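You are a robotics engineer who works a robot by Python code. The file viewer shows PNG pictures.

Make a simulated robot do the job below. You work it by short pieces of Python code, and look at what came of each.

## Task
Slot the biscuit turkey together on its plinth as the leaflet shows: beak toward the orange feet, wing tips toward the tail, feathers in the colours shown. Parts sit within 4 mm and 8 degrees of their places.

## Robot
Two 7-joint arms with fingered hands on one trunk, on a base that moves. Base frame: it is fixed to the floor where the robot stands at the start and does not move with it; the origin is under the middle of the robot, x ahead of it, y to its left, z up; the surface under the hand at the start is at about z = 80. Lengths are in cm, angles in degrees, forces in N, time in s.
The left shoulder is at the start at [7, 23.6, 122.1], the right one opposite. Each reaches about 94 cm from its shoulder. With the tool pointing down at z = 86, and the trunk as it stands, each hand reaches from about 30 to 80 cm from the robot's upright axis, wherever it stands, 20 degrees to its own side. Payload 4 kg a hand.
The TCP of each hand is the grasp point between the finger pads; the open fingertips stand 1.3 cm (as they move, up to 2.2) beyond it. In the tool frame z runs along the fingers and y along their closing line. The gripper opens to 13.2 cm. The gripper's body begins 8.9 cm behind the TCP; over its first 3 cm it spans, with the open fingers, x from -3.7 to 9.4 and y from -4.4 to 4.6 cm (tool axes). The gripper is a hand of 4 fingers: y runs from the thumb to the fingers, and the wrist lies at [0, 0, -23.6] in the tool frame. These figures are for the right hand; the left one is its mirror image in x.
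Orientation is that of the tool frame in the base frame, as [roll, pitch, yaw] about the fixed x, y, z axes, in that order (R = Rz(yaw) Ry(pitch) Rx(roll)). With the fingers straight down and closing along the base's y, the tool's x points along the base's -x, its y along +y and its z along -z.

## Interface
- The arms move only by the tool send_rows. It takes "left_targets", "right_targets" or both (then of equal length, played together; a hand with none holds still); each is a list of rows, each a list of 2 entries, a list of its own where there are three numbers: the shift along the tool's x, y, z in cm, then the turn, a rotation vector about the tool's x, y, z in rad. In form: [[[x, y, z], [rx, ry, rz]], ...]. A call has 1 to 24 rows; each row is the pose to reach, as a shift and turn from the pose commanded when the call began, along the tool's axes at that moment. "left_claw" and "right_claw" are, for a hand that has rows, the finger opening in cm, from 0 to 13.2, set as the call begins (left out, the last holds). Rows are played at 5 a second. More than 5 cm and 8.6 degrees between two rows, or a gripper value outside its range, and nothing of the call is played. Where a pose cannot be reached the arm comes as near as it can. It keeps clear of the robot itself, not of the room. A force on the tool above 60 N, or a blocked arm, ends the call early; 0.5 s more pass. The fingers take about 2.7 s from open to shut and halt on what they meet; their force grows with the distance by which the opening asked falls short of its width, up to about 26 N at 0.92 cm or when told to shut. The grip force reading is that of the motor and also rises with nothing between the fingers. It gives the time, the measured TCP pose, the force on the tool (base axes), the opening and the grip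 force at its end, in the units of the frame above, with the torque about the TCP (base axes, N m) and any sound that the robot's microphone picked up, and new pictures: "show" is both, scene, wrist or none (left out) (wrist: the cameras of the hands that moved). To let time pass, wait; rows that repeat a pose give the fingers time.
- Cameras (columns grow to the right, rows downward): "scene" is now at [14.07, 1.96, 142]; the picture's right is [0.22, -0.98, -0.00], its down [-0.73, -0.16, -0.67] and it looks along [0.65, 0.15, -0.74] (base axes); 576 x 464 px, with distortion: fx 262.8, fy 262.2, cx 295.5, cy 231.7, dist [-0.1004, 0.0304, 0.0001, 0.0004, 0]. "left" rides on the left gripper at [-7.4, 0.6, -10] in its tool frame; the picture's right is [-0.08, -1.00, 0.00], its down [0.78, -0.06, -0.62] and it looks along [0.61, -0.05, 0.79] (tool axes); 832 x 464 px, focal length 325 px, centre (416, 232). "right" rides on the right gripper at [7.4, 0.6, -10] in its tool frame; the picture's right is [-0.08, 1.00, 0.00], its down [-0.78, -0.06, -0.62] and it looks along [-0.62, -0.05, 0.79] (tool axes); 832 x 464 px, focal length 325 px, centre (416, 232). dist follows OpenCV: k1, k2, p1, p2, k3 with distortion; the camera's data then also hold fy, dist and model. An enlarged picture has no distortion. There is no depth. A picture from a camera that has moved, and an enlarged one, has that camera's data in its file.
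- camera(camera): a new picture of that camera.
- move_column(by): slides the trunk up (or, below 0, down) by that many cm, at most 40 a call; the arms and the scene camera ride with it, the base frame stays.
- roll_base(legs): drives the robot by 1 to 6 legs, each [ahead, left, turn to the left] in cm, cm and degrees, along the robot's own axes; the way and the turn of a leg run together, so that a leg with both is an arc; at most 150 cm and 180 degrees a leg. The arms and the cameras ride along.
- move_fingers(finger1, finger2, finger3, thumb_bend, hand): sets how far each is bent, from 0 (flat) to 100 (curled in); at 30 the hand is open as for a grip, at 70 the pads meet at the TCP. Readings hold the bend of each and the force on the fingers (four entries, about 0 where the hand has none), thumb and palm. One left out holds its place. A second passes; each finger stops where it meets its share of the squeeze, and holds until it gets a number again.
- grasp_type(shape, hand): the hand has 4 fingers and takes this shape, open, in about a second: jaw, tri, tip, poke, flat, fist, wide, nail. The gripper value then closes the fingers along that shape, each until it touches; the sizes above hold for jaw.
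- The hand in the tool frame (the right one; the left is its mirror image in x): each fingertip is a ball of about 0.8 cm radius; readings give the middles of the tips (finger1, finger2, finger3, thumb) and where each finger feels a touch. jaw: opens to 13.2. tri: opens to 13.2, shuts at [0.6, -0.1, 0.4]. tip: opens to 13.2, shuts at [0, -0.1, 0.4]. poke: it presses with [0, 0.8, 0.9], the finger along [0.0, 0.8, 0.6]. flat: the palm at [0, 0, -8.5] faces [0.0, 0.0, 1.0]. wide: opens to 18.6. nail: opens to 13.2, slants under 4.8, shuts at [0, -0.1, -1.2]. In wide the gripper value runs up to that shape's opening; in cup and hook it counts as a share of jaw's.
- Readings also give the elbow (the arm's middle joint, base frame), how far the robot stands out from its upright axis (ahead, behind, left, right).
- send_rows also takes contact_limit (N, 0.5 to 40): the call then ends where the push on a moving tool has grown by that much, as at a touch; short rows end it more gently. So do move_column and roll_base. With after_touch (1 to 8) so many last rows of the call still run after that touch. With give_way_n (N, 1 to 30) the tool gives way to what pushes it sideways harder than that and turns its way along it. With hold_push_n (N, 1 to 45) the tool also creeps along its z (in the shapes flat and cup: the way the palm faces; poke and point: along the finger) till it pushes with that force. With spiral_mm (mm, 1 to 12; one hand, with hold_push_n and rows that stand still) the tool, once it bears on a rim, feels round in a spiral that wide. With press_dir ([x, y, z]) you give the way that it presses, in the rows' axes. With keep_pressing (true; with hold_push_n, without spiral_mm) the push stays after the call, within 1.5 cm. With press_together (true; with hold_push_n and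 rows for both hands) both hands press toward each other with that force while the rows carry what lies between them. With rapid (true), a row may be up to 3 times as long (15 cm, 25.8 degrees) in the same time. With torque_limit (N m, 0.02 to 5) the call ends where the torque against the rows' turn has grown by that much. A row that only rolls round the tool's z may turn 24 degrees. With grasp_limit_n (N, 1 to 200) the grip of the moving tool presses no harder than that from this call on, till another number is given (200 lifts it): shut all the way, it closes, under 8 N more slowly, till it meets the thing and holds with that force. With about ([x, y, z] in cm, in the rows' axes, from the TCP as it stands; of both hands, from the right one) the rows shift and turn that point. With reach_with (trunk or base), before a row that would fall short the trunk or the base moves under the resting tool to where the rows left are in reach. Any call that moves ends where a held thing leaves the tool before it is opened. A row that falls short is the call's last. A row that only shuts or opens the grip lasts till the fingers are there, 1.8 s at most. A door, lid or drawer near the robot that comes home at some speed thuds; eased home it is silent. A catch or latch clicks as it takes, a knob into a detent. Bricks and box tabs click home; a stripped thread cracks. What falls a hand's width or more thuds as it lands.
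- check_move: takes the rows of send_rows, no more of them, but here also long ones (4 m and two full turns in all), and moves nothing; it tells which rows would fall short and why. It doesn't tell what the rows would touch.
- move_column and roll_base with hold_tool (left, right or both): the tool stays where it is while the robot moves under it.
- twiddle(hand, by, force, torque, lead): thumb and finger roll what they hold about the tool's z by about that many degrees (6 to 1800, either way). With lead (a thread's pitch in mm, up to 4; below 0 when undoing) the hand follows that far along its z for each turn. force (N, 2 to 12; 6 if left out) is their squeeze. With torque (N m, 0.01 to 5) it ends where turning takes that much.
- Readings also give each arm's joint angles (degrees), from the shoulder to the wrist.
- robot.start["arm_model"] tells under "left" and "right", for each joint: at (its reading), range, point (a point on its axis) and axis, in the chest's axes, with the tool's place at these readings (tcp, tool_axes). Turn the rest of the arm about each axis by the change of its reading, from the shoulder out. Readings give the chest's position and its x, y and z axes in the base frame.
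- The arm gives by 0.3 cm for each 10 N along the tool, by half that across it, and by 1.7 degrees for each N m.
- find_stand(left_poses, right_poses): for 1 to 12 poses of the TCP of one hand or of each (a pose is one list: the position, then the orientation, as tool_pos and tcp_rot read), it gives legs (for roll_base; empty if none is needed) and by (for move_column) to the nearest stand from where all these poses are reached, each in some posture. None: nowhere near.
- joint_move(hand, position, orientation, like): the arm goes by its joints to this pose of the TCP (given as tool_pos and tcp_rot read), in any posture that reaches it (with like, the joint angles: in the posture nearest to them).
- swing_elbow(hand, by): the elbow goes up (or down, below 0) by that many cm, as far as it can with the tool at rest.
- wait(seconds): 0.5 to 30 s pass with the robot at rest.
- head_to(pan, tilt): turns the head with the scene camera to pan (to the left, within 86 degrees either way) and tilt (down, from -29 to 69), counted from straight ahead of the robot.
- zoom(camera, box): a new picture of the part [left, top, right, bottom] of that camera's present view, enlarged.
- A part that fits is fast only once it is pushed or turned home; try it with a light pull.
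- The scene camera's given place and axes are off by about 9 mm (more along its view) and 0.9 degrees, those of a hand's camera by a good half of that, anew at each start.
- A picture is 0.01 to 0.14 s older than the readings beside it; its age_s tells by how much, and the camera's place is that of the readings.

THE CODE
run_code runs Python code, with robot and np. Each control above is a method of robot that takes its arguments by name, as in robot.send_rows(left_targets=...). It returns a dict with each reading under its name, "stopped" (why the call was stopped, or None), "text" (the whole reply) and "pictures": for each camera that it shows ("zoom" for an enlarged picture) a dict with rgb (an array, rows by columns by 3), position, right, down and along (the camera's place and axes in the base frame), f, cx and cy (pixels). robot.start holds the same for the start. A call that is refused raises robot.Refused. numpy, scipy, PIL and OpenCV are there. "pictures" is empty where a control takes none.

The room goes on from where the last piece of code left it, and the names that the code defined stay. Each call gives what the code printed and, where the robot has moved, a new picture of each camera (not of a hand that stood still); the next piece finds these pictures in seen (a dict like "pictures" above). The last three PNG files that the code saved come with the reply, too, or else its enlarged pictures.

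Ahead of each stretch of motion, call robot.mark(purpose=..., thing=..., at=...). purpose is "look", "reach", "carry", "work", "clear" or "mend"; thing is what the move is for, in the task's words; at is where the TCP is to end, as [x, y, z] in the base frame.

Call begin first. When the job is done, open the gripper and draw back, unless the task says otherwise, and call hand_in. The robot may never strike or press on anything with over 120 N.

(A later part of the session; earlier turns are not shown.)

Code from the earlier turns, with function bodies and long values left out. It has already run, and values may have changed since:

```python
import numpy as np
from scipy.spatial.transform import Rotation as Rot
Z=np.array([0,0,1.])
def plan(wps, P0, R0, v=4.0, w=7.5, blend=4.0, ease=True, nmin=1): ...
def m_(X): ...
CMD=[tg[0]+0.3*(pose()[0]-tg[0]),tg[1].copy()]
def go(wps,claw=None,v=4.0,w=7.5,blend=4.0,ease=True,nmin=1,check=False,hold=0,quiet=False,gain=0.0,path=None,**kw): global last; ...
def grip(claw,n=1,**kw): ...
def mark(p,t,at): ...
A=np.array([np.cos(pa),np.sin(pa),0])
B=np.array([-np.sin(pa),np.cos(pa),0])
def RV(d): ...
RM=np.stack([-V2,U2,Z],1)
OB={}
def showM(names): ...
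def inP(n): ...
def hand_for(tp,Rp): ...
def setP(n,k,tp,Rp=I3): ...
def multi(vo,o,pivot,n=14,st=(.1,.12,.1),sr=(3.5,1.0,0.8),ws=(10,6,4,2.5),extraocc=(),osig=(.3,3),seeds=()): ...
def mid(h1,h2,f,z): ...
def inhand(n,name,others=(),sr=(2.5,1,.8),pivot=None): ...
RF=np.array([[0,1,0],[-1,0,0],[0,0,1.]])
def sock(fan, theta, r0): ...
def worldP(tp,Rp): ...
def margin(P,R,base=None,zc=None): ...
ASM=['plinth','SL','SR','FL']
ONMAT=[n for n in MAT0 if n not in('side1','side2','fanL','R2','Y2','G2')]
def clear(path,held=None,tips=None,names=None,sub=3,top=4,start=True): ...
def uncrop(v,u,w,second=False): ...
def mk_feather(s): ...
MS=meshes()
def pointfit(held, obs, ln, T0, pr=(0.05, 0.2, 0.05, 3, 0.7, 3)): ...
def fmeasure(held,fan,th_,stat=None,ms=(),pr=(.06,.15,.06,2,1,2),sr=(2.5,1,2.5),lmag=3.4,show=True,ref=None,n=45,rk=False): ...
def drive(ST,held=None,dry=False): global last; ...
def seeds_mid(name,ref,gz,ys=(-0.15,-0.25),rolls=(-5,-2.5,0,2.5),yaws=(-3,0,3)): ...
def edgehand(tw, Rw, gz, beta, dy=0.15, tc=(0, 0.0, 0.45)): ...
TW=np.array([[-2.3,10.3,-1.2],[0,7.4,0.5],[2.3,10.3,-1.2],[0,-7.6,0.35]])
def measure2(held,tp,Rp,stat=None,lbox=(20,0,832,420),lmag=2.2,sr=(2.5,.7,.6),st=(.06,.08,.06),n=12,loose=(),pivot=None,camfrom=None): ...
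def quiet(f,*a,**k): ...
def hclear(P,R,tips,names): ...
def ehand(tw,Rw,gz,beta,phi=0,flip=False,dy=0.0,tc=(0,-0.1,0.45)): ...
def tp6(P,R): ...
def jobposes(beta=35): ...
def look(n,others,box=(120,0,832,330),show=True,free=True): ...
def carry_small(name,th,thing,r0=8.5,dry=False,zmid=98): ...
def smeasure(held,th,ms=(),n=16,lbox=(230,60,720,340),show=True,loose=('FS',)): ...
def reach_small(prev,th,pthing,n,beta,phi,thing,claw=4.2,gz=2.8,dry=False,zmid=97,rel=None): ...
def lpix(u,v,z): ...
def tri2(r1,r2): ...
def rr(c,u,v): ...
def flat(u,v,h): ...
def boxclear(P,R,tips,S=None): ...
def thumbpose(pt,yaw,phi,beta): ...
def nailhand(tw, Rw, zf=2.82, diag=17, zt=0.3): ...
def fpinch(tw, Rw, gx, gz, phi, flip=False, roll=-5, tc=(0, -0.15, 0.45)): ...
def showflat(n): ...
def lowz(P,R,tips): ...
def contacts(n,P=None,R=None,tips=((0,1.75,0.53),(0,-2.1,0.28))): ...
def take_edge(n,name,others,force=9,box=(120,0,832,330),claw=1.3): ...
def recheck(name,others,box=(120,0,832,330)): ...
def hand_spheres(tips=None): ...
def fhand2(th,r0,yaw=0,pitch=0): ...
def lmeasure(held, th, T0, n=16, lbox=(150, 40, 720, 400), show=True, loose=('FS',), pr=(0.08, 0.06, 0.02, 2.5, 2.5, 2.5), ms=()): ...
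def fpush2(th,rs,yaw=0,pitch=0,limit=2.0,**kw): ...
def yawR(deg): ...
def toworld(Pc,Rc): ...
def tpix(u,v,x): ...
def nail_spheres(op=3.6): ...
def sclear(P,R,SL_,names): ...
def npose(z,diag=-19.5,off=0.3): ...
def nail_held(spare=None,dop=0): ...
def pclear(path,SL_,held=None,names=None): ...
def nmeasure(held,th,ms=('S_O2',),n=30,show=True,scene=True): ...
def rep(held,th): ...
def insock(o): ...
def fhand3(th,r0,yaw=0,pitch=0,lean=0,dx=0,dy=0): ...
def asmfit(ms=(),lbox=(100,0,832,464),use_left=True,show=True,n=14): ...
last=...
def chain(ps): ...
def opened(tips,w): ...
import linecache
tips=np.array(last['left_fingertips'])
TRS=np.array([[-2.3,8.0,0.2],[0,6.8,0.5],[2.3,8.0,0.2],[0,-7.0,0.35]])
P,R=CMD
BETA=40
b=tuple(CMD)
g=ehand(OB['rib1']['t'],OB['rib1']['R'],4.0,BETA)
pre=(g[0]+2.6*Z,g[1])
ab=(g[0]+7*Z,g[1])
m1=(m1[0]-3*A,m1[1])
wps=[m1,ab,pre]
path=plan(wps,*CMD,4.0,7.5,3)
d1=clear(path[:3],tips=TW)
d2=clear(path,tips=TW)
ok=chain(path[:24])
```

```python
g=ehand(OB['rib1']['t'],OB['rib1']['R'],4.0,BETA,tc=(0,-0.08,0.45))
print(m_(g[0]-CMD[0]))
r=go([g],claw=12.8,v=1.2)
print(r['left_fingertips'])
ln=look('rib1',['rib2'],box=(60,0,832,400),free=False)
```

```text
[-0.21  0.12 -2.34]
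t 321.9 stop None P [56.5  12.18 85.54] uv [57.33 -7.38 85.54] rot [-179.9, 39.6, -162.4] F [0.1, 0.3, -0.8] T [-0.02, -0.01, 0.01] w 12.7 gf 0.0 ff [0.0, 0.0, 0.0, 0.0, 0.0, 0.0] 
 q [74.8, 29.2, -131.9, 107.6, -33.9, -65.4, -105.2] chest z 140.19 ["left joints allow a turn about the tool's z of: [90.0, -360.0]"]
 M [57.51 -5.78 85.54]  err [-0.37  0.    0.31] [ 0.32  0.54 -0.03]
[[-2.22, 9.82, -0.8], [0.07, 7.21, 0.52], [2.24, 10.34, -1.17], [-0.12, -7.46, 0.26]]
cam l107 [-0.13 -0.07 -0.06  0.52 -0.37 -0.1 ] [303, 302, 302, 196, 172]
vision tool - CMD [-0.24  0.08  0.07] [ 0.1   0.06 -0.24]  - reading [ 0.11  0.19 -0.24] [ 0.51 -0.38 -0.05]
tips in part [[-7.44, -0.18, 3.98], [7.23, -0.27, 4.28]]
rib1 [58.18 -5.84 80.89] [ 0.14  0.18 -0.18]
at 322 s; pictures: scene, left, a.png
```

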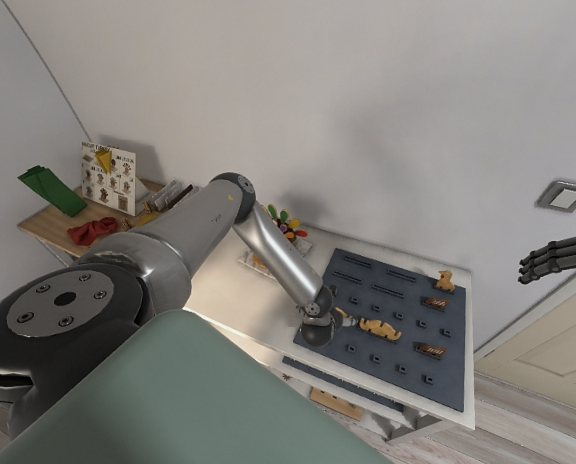

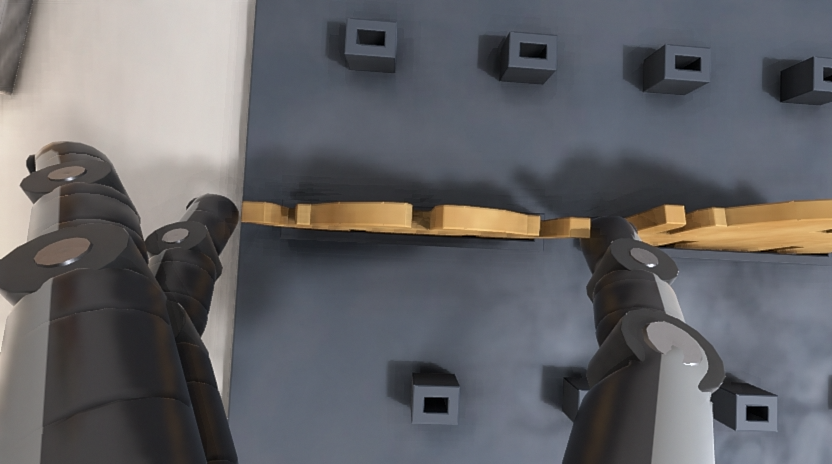

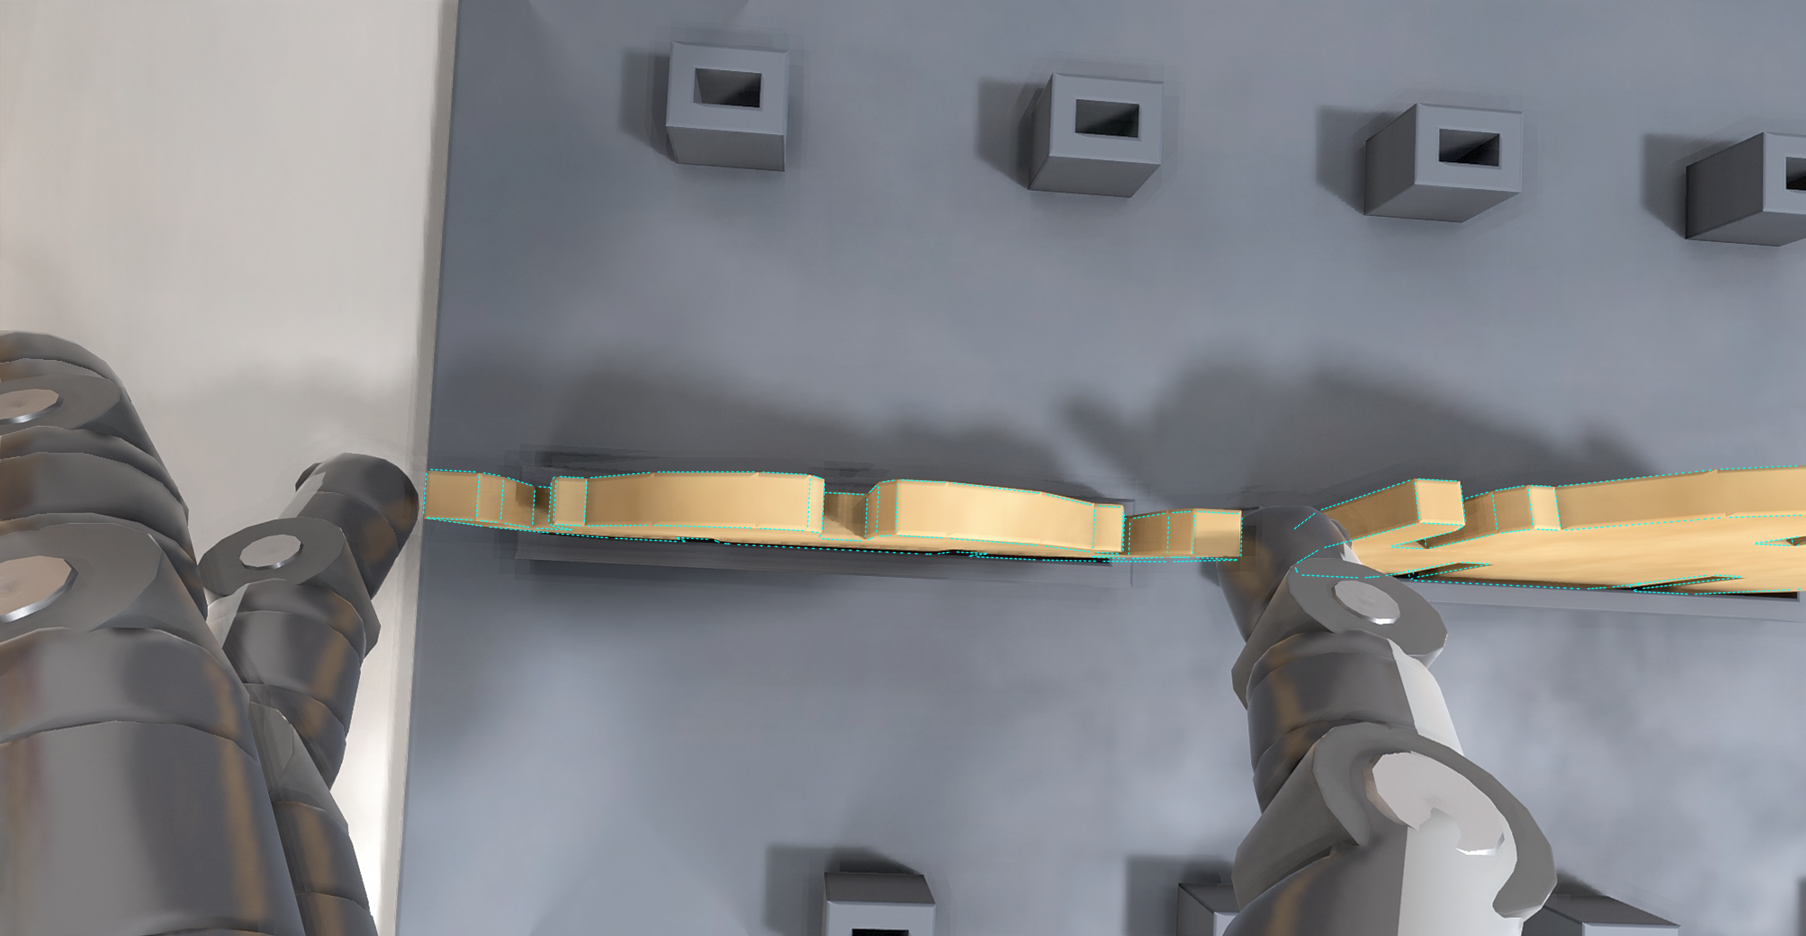

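```python
r=grip(10.6,grasp_limit_n=16);print(last['left_fingertips'],last.get('left_touch'),last['left_bend'])
ln=inhand('rib1','RB',['rib2'],sr=(2,1,1))
print(m_(OB['RB']['t']),np.degrees(Rot.from_matrix(RM.T@OB['RB']['R']).as_rotvec()))
tips=np.array(last['left_fingertips']);print('tips in rib',np.round((CMD[0]+tips@CMD[1].T-OB['RB']['t'])@OB['RB']['R'],2))
```

```text
t 323.2 stop None P [56.51 12.15 85.57] uv [57.32 -7.41 85.57] rot [-179.9, 39.6, -162.4] F [0.3, 0.2, 0.9] T [-0.06, -0.01, 0.0] w 11.68 gf 16.1 ff [0.0, 15.5, 0.0, 0.1, 15.7, 0.1] 
 q [74.8, 29.2, -132.0, 107.7, -33.9, -65.4, -105.2] chest z 140.19 ["left joints allow a turn about the tool's z of: [90.0, -360.0]"]
 M [57.51 -5.81 85.57]  err [-0.16 -0.18  0.27] [ 0.25  0.51 -0.28]
[[-2.27, 8.84, -0.16], [0.03, 6.52, 0.52], [2.32, 9.02, -0.2], [-0.04, -6.82, 0.43]] [None, [-0.03, 6.1, 0.58], None, [-0.03, -6.07, 0.46]] [15.0, 35.0, 14.0, 35.0]
cam l108 [-0.12 -0.08 -0.15  0.28 -0.33 -0.02] [99, 99, 98, 98, 94]
multi RB [(269, np.float64(0.0)), (269, np.float64(0.0)), (269, np.float64(0.0)), (269, np.float64(0.0)), (258, np.float64(0.03)), (221, np.float64(0.07))]
vision tool - CMD [ 0.02 -0.08 -0.06] [-0.3   0.02  0.09]  - reading [ 0.12  0.14 -0.33] [ 0.21 -0.36  0.04]
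in tool [ 2.44 -0.06  3.76] up [-0.64  0.   -0.77] x [-0.01 -1.    0.  ]
[58.21 -5.77 80.78] [ 0.46 -0.    0.06]
tips in rib [[-8.89  1.2   6.03]
 [-6.58 -0.16  4.04]
 [-9.09 -2.37  3.14]
 [ 6.76 -0.25  4.15]]
at 323 s; pictures: scene, left, a.png
```

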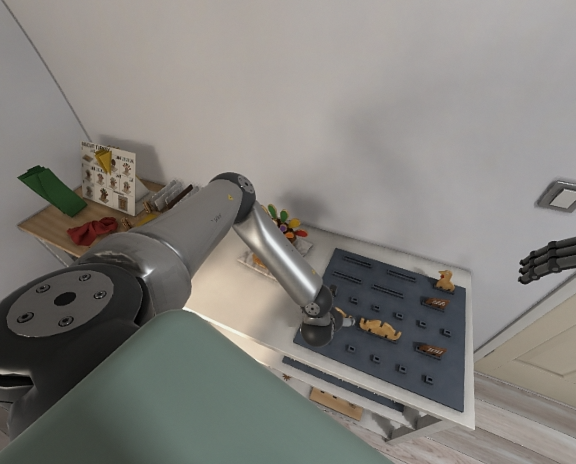

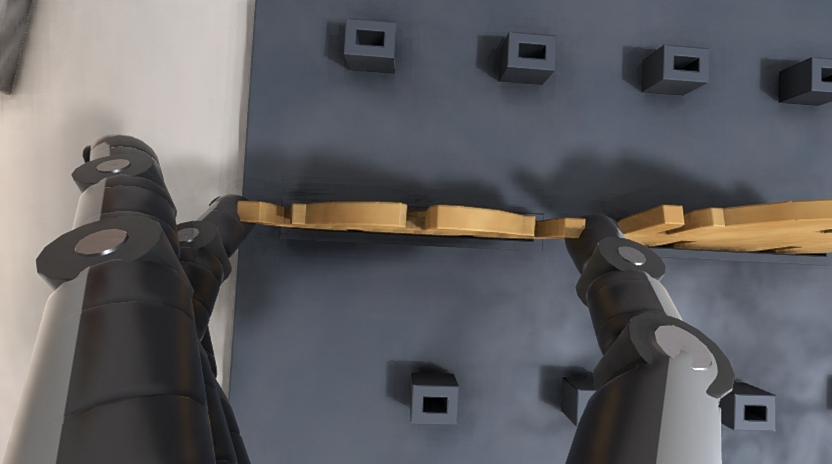

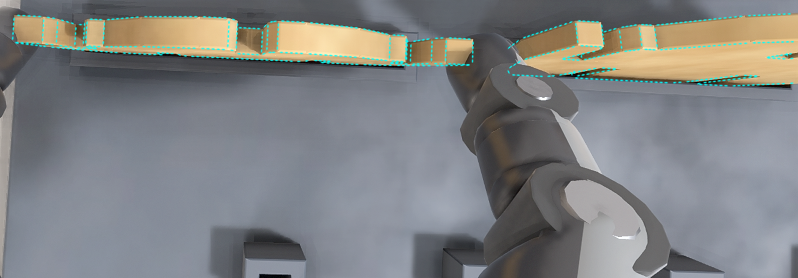

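```python
if 'rib1' in ONMAT: ONMAT.remove('rib1')
TRS=np.array([[-2.3,7.8,0.3],[0,6.52,0.52],[2.3,7.8,0.3],[0,-6.82,0.43]])
print('slots',inP('SL')[0],inP('SR')[0])
P,R=CMD;up=(P+5*Z,R);hv=hand_for(np.array([-2.1,0,6.2]),RF);ab=hand_for(np.array([-4.5,-1.5,8.0]),RF);m1=hand_for(np.array([-9,-16,8.0]),RF)
print([m_(p[0]) for p in (up,m1,ab,hv)])
wps=[up,m1,ab,hv];path=plan(wps,*CMD,4.0,7.5,3);print(len(path))
d=clear(path[1:],'RB',tips=TRS,top=6,start=False)
ok=chain(path[:24]+[hand_for(np.array([-1.35,0,z_]),RF) for z_ in (3.4,0.7)]);print(ok)
if d>0.6 and ok.startswith('every'):
    mark('carry','rib',hv[0]);r=go(wps,blend=3);print(r['left_fingertips'])
    ln,sn=measure2('RB',None,RF,loose=['SL','SR'])
```

```text
slots [ 0.04  2.61 -0.93] [ 0.05 -2.59 -0.95]
[array([57.67, -5.71, 90.24]), array([64.48,  9.42, 94.79]), array([70.74, 23.25, 94.8 ]), array([73.31, 24.44, 93.  ])]
12
clear: ['S_O1 0.93 f1.0@10.0', 'SL 1.01 held@10.0', 'SR 1.03 held@10.0', 'FS 2.45 held@10.0', 'S_P2 2.53 f1.0@9.7', 'S_O2 2.65 nail4@10.0']
every row is in reach
t 326.8 stop None P [62.19 45.95 92.92] uv [73.96 22.55 92.92] rot [180.0, 39.4, -169.3] F [0.6, 0.0, -0.1] T [-0.01, -0.01, -0.01] w 11.73 gf 15.5 ff [0.0, 15.3, 0.0, 0.0, 15.5, 0.0] 
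 q [81.7, 72.8, -125.4, 91.3, -8.5, -16.2, -165.1] chest z 140.62 ["left joints allow a turn about the tool's z of: [10.0, -350.0]"]
 M [73.3  24.61 92.92]  err [-0.    0.17 -0.08] [-0.17  0.19 -0.26]
[[-2.29, 8.62, 0.16], [0.03, 6.52, 0.52], [2.29, 7.76, 0.3], [-0.04, -6.82, 0.43]]
cam l109 [-0.03  0.09 -0.07  0.1   0.08 -0.02] [1167, 1162, 1156, 1155, 1132]
multi RB [(228, np.float64(0.0)), (228, np.float64(0.0)), (227, np.float64(0.0)), (227, np.float64(0.0)), (227, np.float64(0.0)), (227, np.float64(0.0))]
held in plinth [-2.07  0.22  6.11] rot [-0.07  0.72  0.26]
SL [ 0.03  2.62 -0.93] [0.06 0.19 0.06]
SR [ 0.04 -2.59 -0.94] [ 0.    0.28 -0.14]
vision tool - CMD [ 0.04  0.23 -0.06] [-0.09  0.17  0.34]  - reading [0.1  0.07 0.02] [-0.01 -0.01  0.03]
in tool [ 2.49 -0.05  3.76] up [-0.64  0.   -0.77] x [-0. -1.  0.]
at 327 s; pictures: scene, left, a.png, b.png
```

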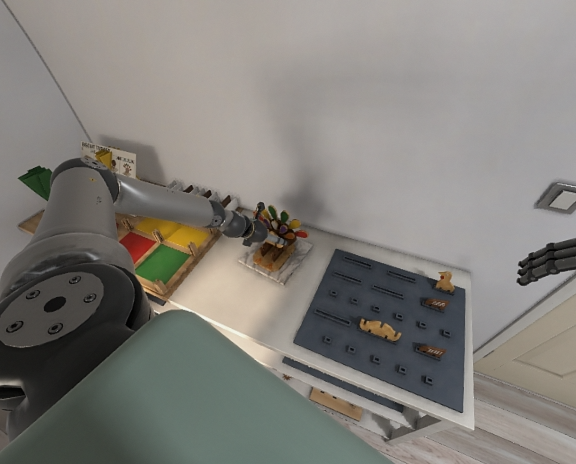

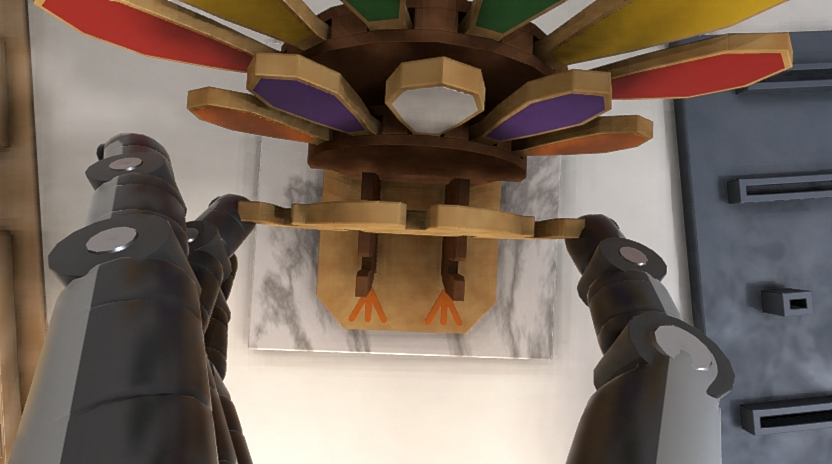

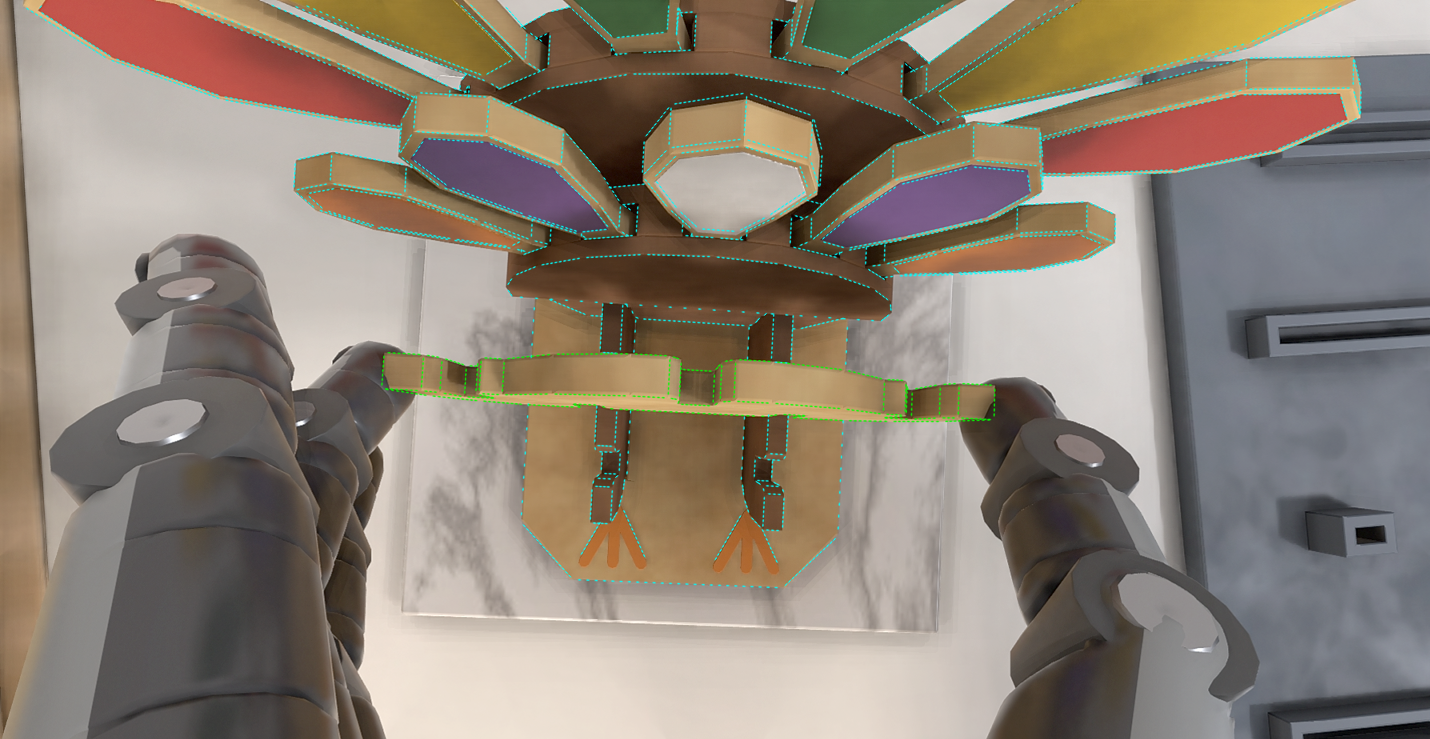

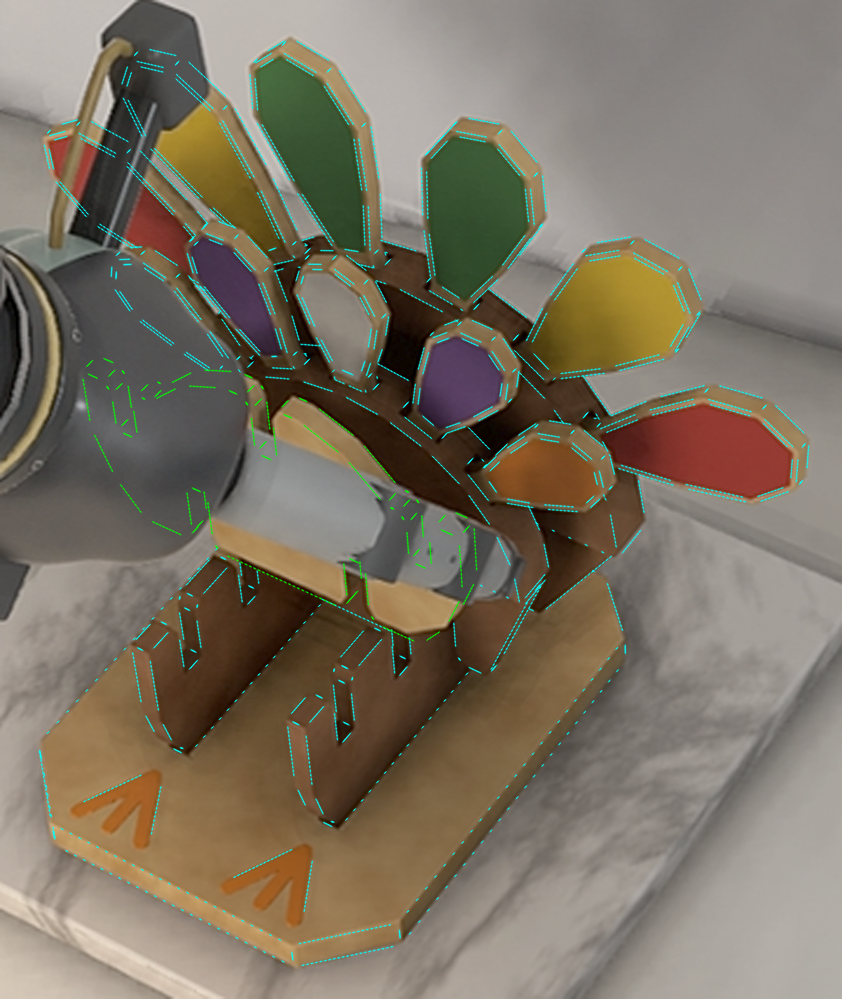

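```python
vo={ln:ASM+['RB'],sn:ASM+['RB']}
multi(vo,'S_W',[0,0,-1.5],n=12,st=(.05,.03,.08),sr=(1.5,1.5,1),osig=(.12,2));insock('S_W')
for s_ in ('SL','SR'):
    t,R=inP(s_);X=np.unique(np.round(MS[OB[s_]['k']].V[:,[0,2]],2),axis=0);W_p=np.c_[X[:,0],0*X[:,0],X[:,1]]@R.T+t
    print(s_,np.round(W_p[(W_p[:,2]>2.5)&(W_p[:,0]<0.3)],2).tolist())
```

```text
multi S_W [(128, np.float64(0.0)), (128, np.float64(0.0)), (128, np.float64(0.01)), (127, np.float64(0.01)), (127, np.float64(0.0)), (95, np.float64(0.09))]
S_W in socket [ 0.02 -0.1   5.86] [ 4.2 -0.1  0.2]
SL [[-5.84, 2.6, 5.23], [-4.75, 2.61, 5.23], [-4.55, 2.61, 3.04], [-4.55, 2.61, 4.82], [-3.74, 2.61, 3.04], [-3.74, 2.61, 4.82], [-3.53, 2.61, 5.23], [-1.95, 2.61, 5.22], [-1.75, 2.61, 3.03], [-1.75, 2.61, 4.81], [-0.94, 2.61, 3.03], [-0.94, 2.61, 4.81], [-0.74, 2.61, 5.22]]
SR [[-5.82, -2.57, 5.23], [-4.73, -2.58, 5.22], [-4.54, -2.58, 3.03], [-4.53, -2.58, 4.81], [-3.73, -2.58, 3.02], [-3.72, -2.58, 4.8], [-3.51, -2.58, 5.21], [-1.93, -2.58, 5.21], [-1.74, -2.58, 3.02], [-1.73, -2.58, 4.8], [-0.93, -2.59, 3.01], [-0.92, -2.59, 4.79], [-0.72, -2.59, 5.2]]
at 327 s; pictures: none, as the robot has not moved
```

```python
pts=[(-2.0,0.02,6.0),(-1.95,0.015,5.7),(-1.9,0.015,5.35),(-1.8,0.015,5.0),(-1.65,0.015,4.6),(-1.5,0.015,4.2),(-1.38,0.015,3.8),(-1.34,0.015,3.5)]
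path=[hand_for(np.array(p),RF) for p in pts]
d=clear(path,None,tips=np.array([[-2.29,8.3,0.2],[0,6.52,0.52],[2.3,7.8,0.3],[0,-6.82,0.43]]),top=4)
ok=chain(path+[hand_for(np.array([-1.34,0.015,0.65]),RF)]);print(ok)
if d>0.4 and ok.startswith('every'):
    mark('work','rib',hand_for(np.array([-1.34,0.015,0.8]),RF)[0])
    r=go([path[-1]],path=path,contact_limit=3)
    ln,sn=measure2('RB',None,RF,loose=['SL','SR'],n=6)
```

```text
clear: ['S_O1 0.54 f1.0@6.3', 'FS 1.82 f2.0@8.0', 'S_O2 2.18 f4.0@6.3', 'S_P2 2.58 f1.1@6.7']
every row is in reach
t 328.8 stop None P [62.98 45.58 90.44] uv [74.58 21.94 90.44] rot [-179.5, 40.2, -169.5] F [0.0, 0.0, -0.7] T [-0.01, -0.01, 0.02] w 11.73 gf 16.4 ff [0.1, 15.5, 0.0, 0.1, 15.5, 0.0] 
 q [77.4, 69.0, -125.6, 86.8, -3.8, -15.2, -164.5] chest z 140.62 ["left joints allow a turn about the tool's z of: [10.0, -350.0]"]
 M [73.94 24.02 90.44]  err [-0.12 -0.34  0.11] [ 0.53 -0.07 -0.06]
cam l110 [-0.05  0.02 -0.19  0.3  -0.1   0.07] [770, 663, 558, 468, 418]
multi RB [(256, np.float64(0.0)), (256, np.float64(0.0)), (255, np.float64(0.0)), (138, np.float64(0.11)), (52, np.float64(0.35)), (47, np.float64(0.3))]
held in plinth [-1.35 -0.22  3.47] rot [-0.17  0.04 -0.16]
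SL [ 0.05  2.61 -0.94] [0.19 0.05 0.05]
SR [ 0.07 -2.59 -0.95] [0.01 0.12 0.08]
vision tool - CMD [ 0.03 -0.21 -0.02] [-0.19 -0.08 -0.16]  - reading [ 0.05  0.15 -0.13] [0.24 0.08 0.13]
in tool [ 2.5  -0.05  3.76] up [-0.65  0.   -0.76] x [-0. -1.  0.]
at 329 s; pictures: scene, left, a.png, b.png
```

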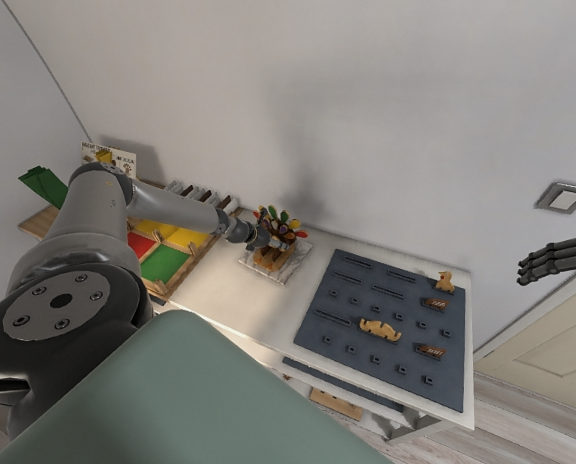

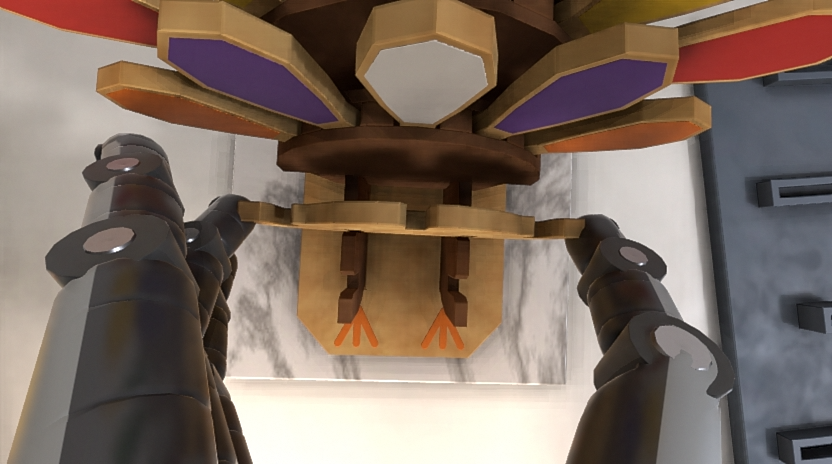

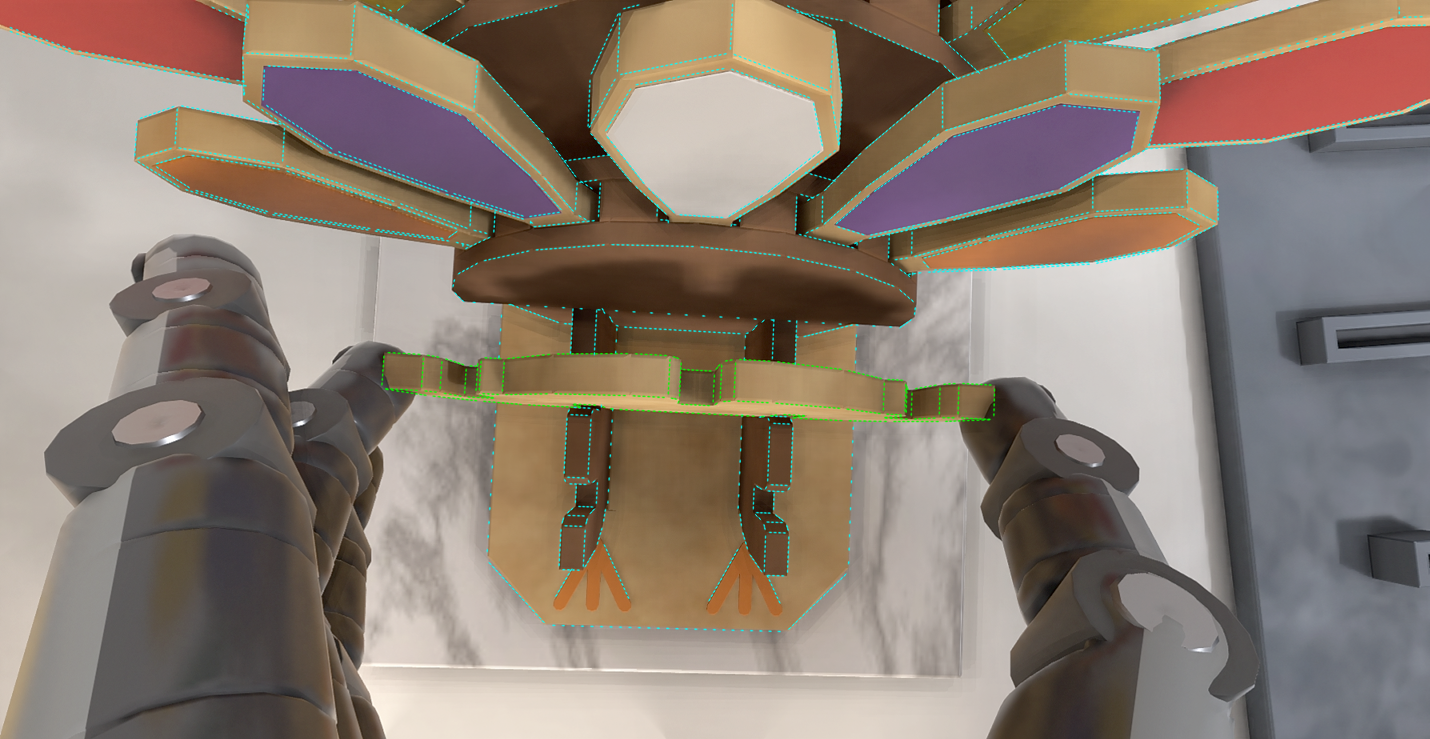

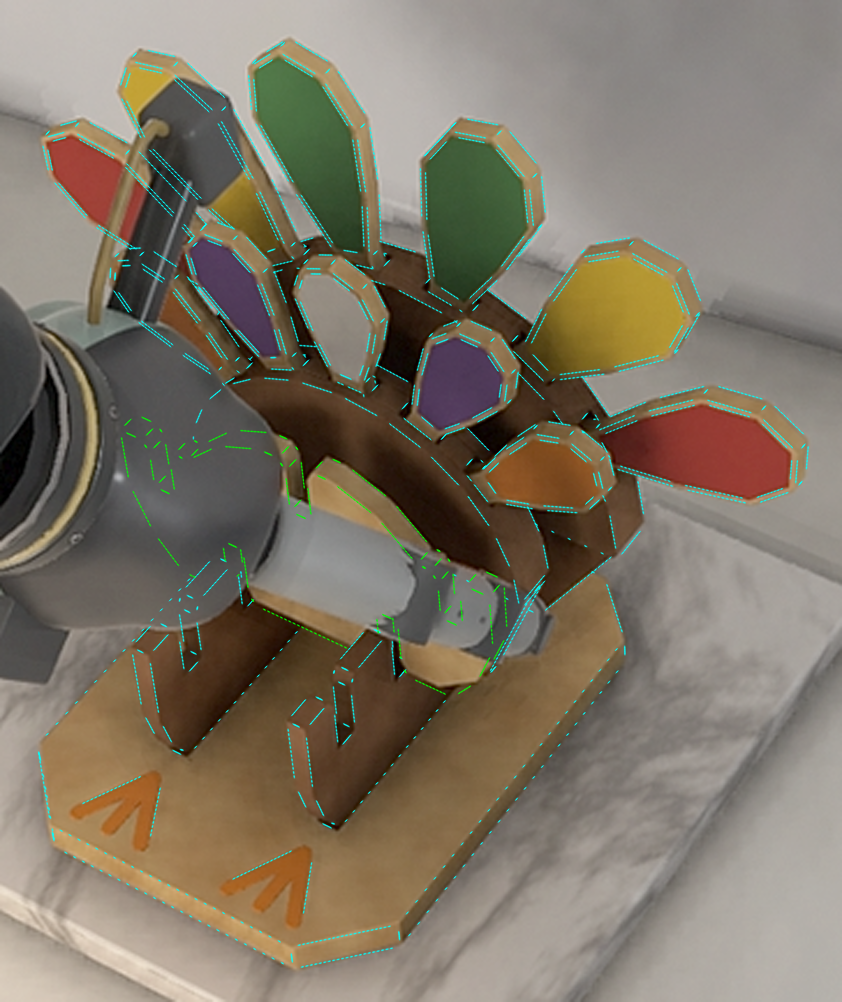

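```python
pts=[(-1.34,-0.07,3.42),(-1.34,-0.06,3.2),(-1.34,-0.05,2.9),(-1.34,-0.05,2.55),(-1.34,-0.05,2.15),(-1.34,-0.05,1.75),(-1.34,-0.05,1.35),(-1.34,-0.05,1.0),(-1.34,-0.05,0.78),(-1.34,-0.05,0.62)]
path=[hand_for(np.array(p),RF) for p in pts]
d=clear(path,None,top=4)
if d>0.3:
    r=go([path[-1]],path=path,contact_limit=4)
    ln,sn=measure2('RB',None,RF,loose=['SL','SR'],n=6)
```

```text
clear: ['S_O1 0.72 f1.0@0.0', 'FS 1.58 f2.0@7.7', 'S_O2 2.29 f4.0@1.0', 'S_P2 2.63 f1.1@0.0']
t 331.5 stop None P [62.81 45.87 87.66] uv [74.52 22.27 87.66] rot [-179.5, 40.3, -169.4] F [2.7, -0.2, 2.3] T [0.07, 0.01, -0.02] w 11.73 gf 16.1 ff [0.1, 15.3, 0.1, 0.1, 15.7, 0.1] 
 q [73.0, 66.0, -125.9, 82.4, 0.3, -14.2, -163.7] chest z 140.63 ["left joints allow a turn about the tool's z of: [10.0, -360.0]"]
 M [73.87 24.34 87.66]  err [-0.19  0.05  0.21] [ 0.44 -0.09 -0.13]
cam l111 [ 0.02 -0.05 -0.13  0.13  0.26  0.11] [601, 598, 598, 588, 451]
multi RB [(250, np.float64(0.0)), (250, np.float64(0.0)), (157, np.float64(0.01)), (157, np.float64(0.01)), (147, np.float64(0.11)), (142, np.float64(0.01))]
held in plinth [-1.34  0.01  0.77] rot [-0.11 -0.75 -0.14]
SL [ 0.06  2.61 -0.95] [0.   0.07 0.04]
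SR [ 0.04 -2.59 -0.96] [-0.05  0.08  0.04]
vision tool - CMD [-0.09  0.05  0.12] [-0.21  0.21 -0.12]  - reading [ 0.1   0.06 -0.09] [0.19 0.38 0.07]
in tool [ 2.41 -0.05  3.8 ] up [-0.63 -0.   -0.78] x [-0. -1.  0.]
at 331 s; pictures: scene, left, a.png, b.png
```

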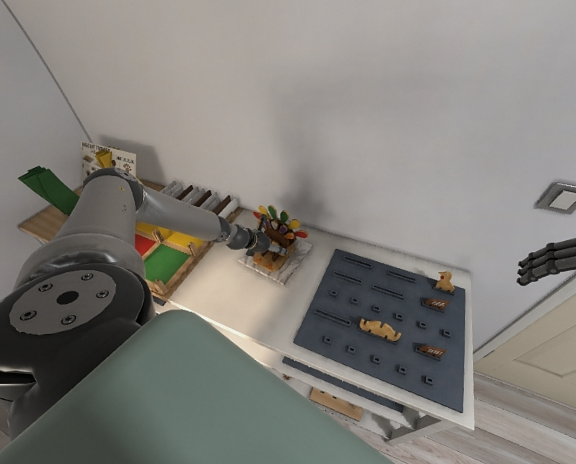

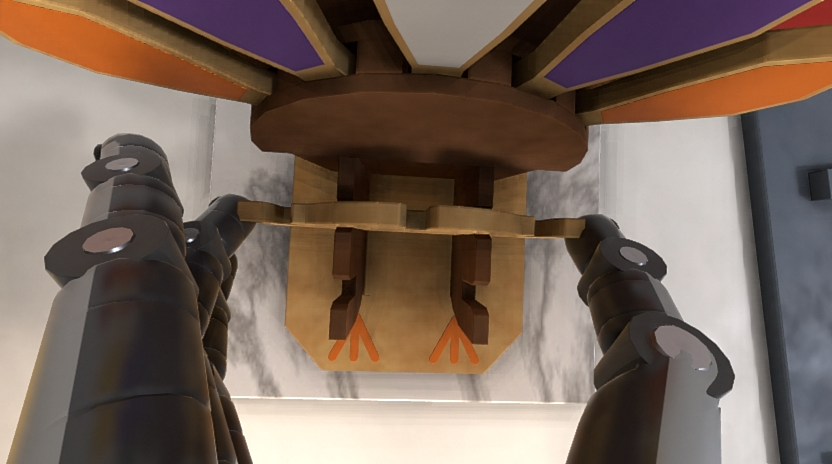

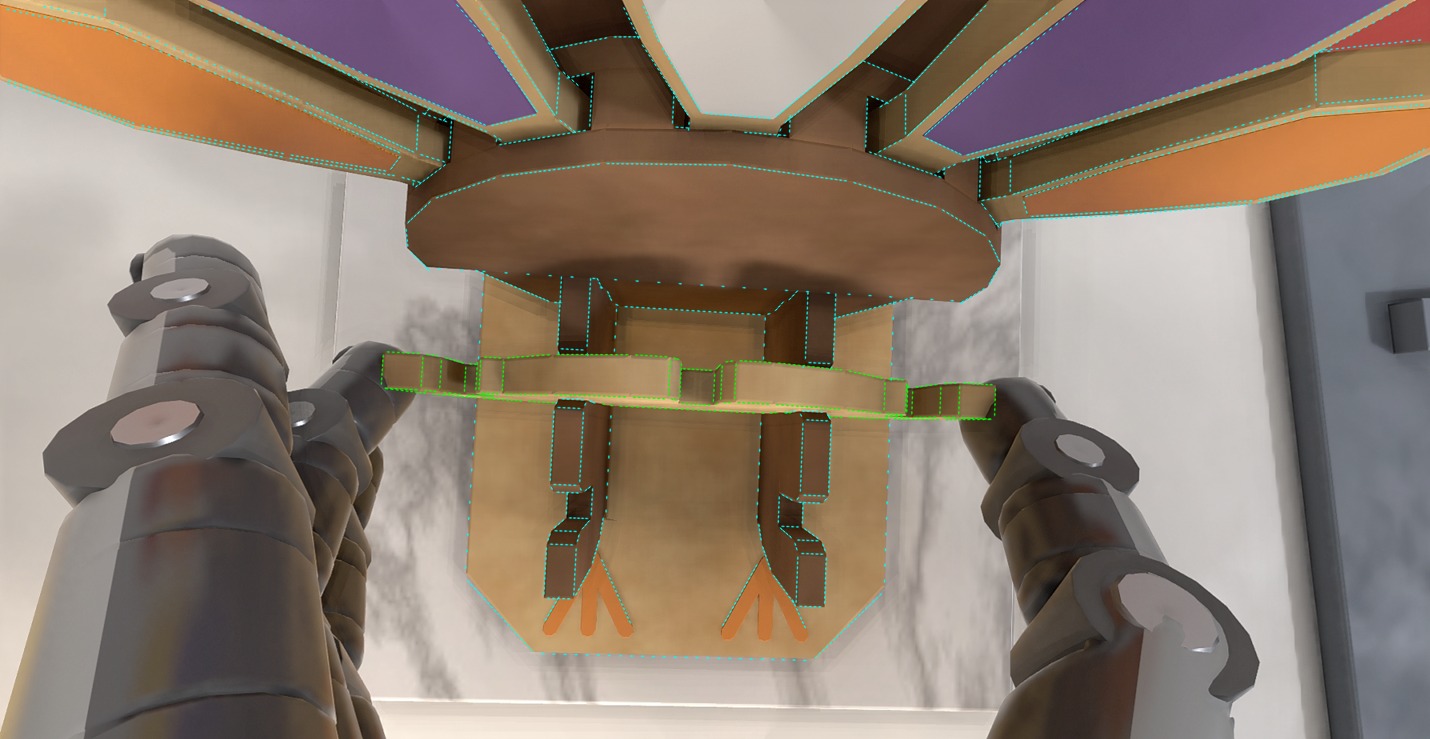

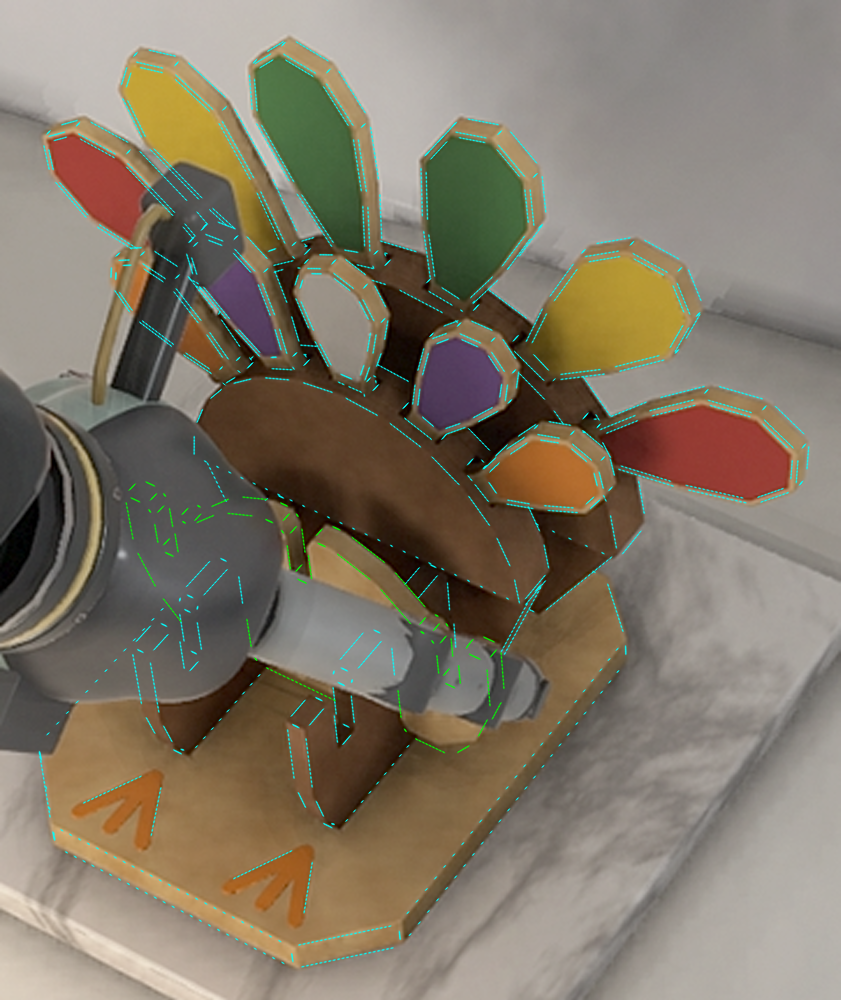

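```python
ASM.append('RB')
BETA=31
P,R=CMD;g=ehand(OB['rib2']['t'],OB['rib2']['R'],4.0,BETA,tc=(0,-0.08,0.45));up2=OB['rib2']['R'][:,2];pre=(g[0]+2.6*up2,g[1]);ab=(g[0]+7*up2,g[1])
b=(P-4.2*A+5.5*Z,R);m1=mid(b,ab,0.25,95.5);m1=(m1[0]-3*A,m1[1])
wps=[b,m1,ab,pre];path=plan(wps,*CMD,4.0,7.5,3);print(len(path))
d=clear(path,tips=TW,start=False,top=6);d0=clear(path[:2],tips=TW,top=3);d3=clear(path[2:],tips=TW,start=False,top=4);ok=chain(path[:24]+[g]);print(ok)
print([min(hclear(*ehand(*worldP(np.array([-4.135,0,z_]),RF),4.0,BETA),T_,ASM) for T_ in (TW,TRS)) for z_ in (6.2,3,0.8)],[margin(*ehand(*worldP(np.array([-4.135,0,z_]),RF),4.0,BETA)) for z_ in (6.2,0.8)])
if d>0.35 and d3>0.9 and ok.startswith('every'):
    mark('clear','rib',b[0]);r=grip(13.2,quiet=True);print(r['left_fingertips'],r['left_contact_force'])
    mark('reach','second rib',g[0]);r=go(wps,blend=3)
    ln=look('rib2',['wing2'],box=(60,0,832,400))
```

```text
16
clear: ['RB 0.69 f2.0@0.0', 'rib2 1.22 f2.0@15.0', 'FS 2.89 f2.0@0.0', 'S_O1 3.11 f1.1@0.0', 'SR 3.75 f4.1@0.0', 'SL 3.78 f2.0@0.0']
clear: ['RB 0.41 f4.0@0.0', 'FS 2.14 f2.0@0.0', 'S_O1 2.50 f1.1@0.0']
clear: ['rib2 1.22 f2.0@13.0', 'SL 5.21 nail2@0.3', 'wing2 5.22 nail4@13.0', 'RB 5.81 f2.0@0.0']
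every row is in reach
[(2.56, 'S_O1', 'f1.0'), (1.79, 'RB', 'f4.0'), (1.04, 'RB', 'f1.0')] [10, 10]
[[-2.26, 9.51, -0.68], [0.01, 7.38, 0.58], [2.3, 10.19, -1.16], [-0.06, -7.58, 0.41]] [0.8, -0.6, -0.2]
t 337.2 stop None P [62.11 -1.71 87.45] uv [ 57.98 -22.34  87.45] rot [179.6, 22.7, -162.1] F [-0.4, 0.3, -0.1] T [-0.01, -0.02, 0.03] w 13.21 gf 0.1 ff [0.1, 0.0, 0.0, 0.0, 0.0, 0.0] 
 q [72.3, 11.3, -109.4, 87.4, -64.9, -39.2, -94.1] chest z 140.2 ["left joints allow a turn about the tool's z of: [100.0, -360.0]"]
 M [ 58.58 -20.72  87.45]  err [-0.32  0.04 -0.36] [-0.09 -0.19 -0.21]
cam l112 [-0.13  0.11 -0.03  0.2  -0.27  0.08] [240, 239, 239, 232, 183]
vision tool - CMD [-0.36  0.16 -0.48] [ 0.25 -0.42  0.32]  - reading [-0.04  0.22 -0.11] [ 0.2  -0.23  0.09]
tips in part [[-7.71, -0.2, 6.01], [7.14, -0.22, 6.07]]
rib2 [ 58.04 -20.81  80.89] [-9.14  0.05  0.04]
at 337 s; pictures: scene, left, a.png
```

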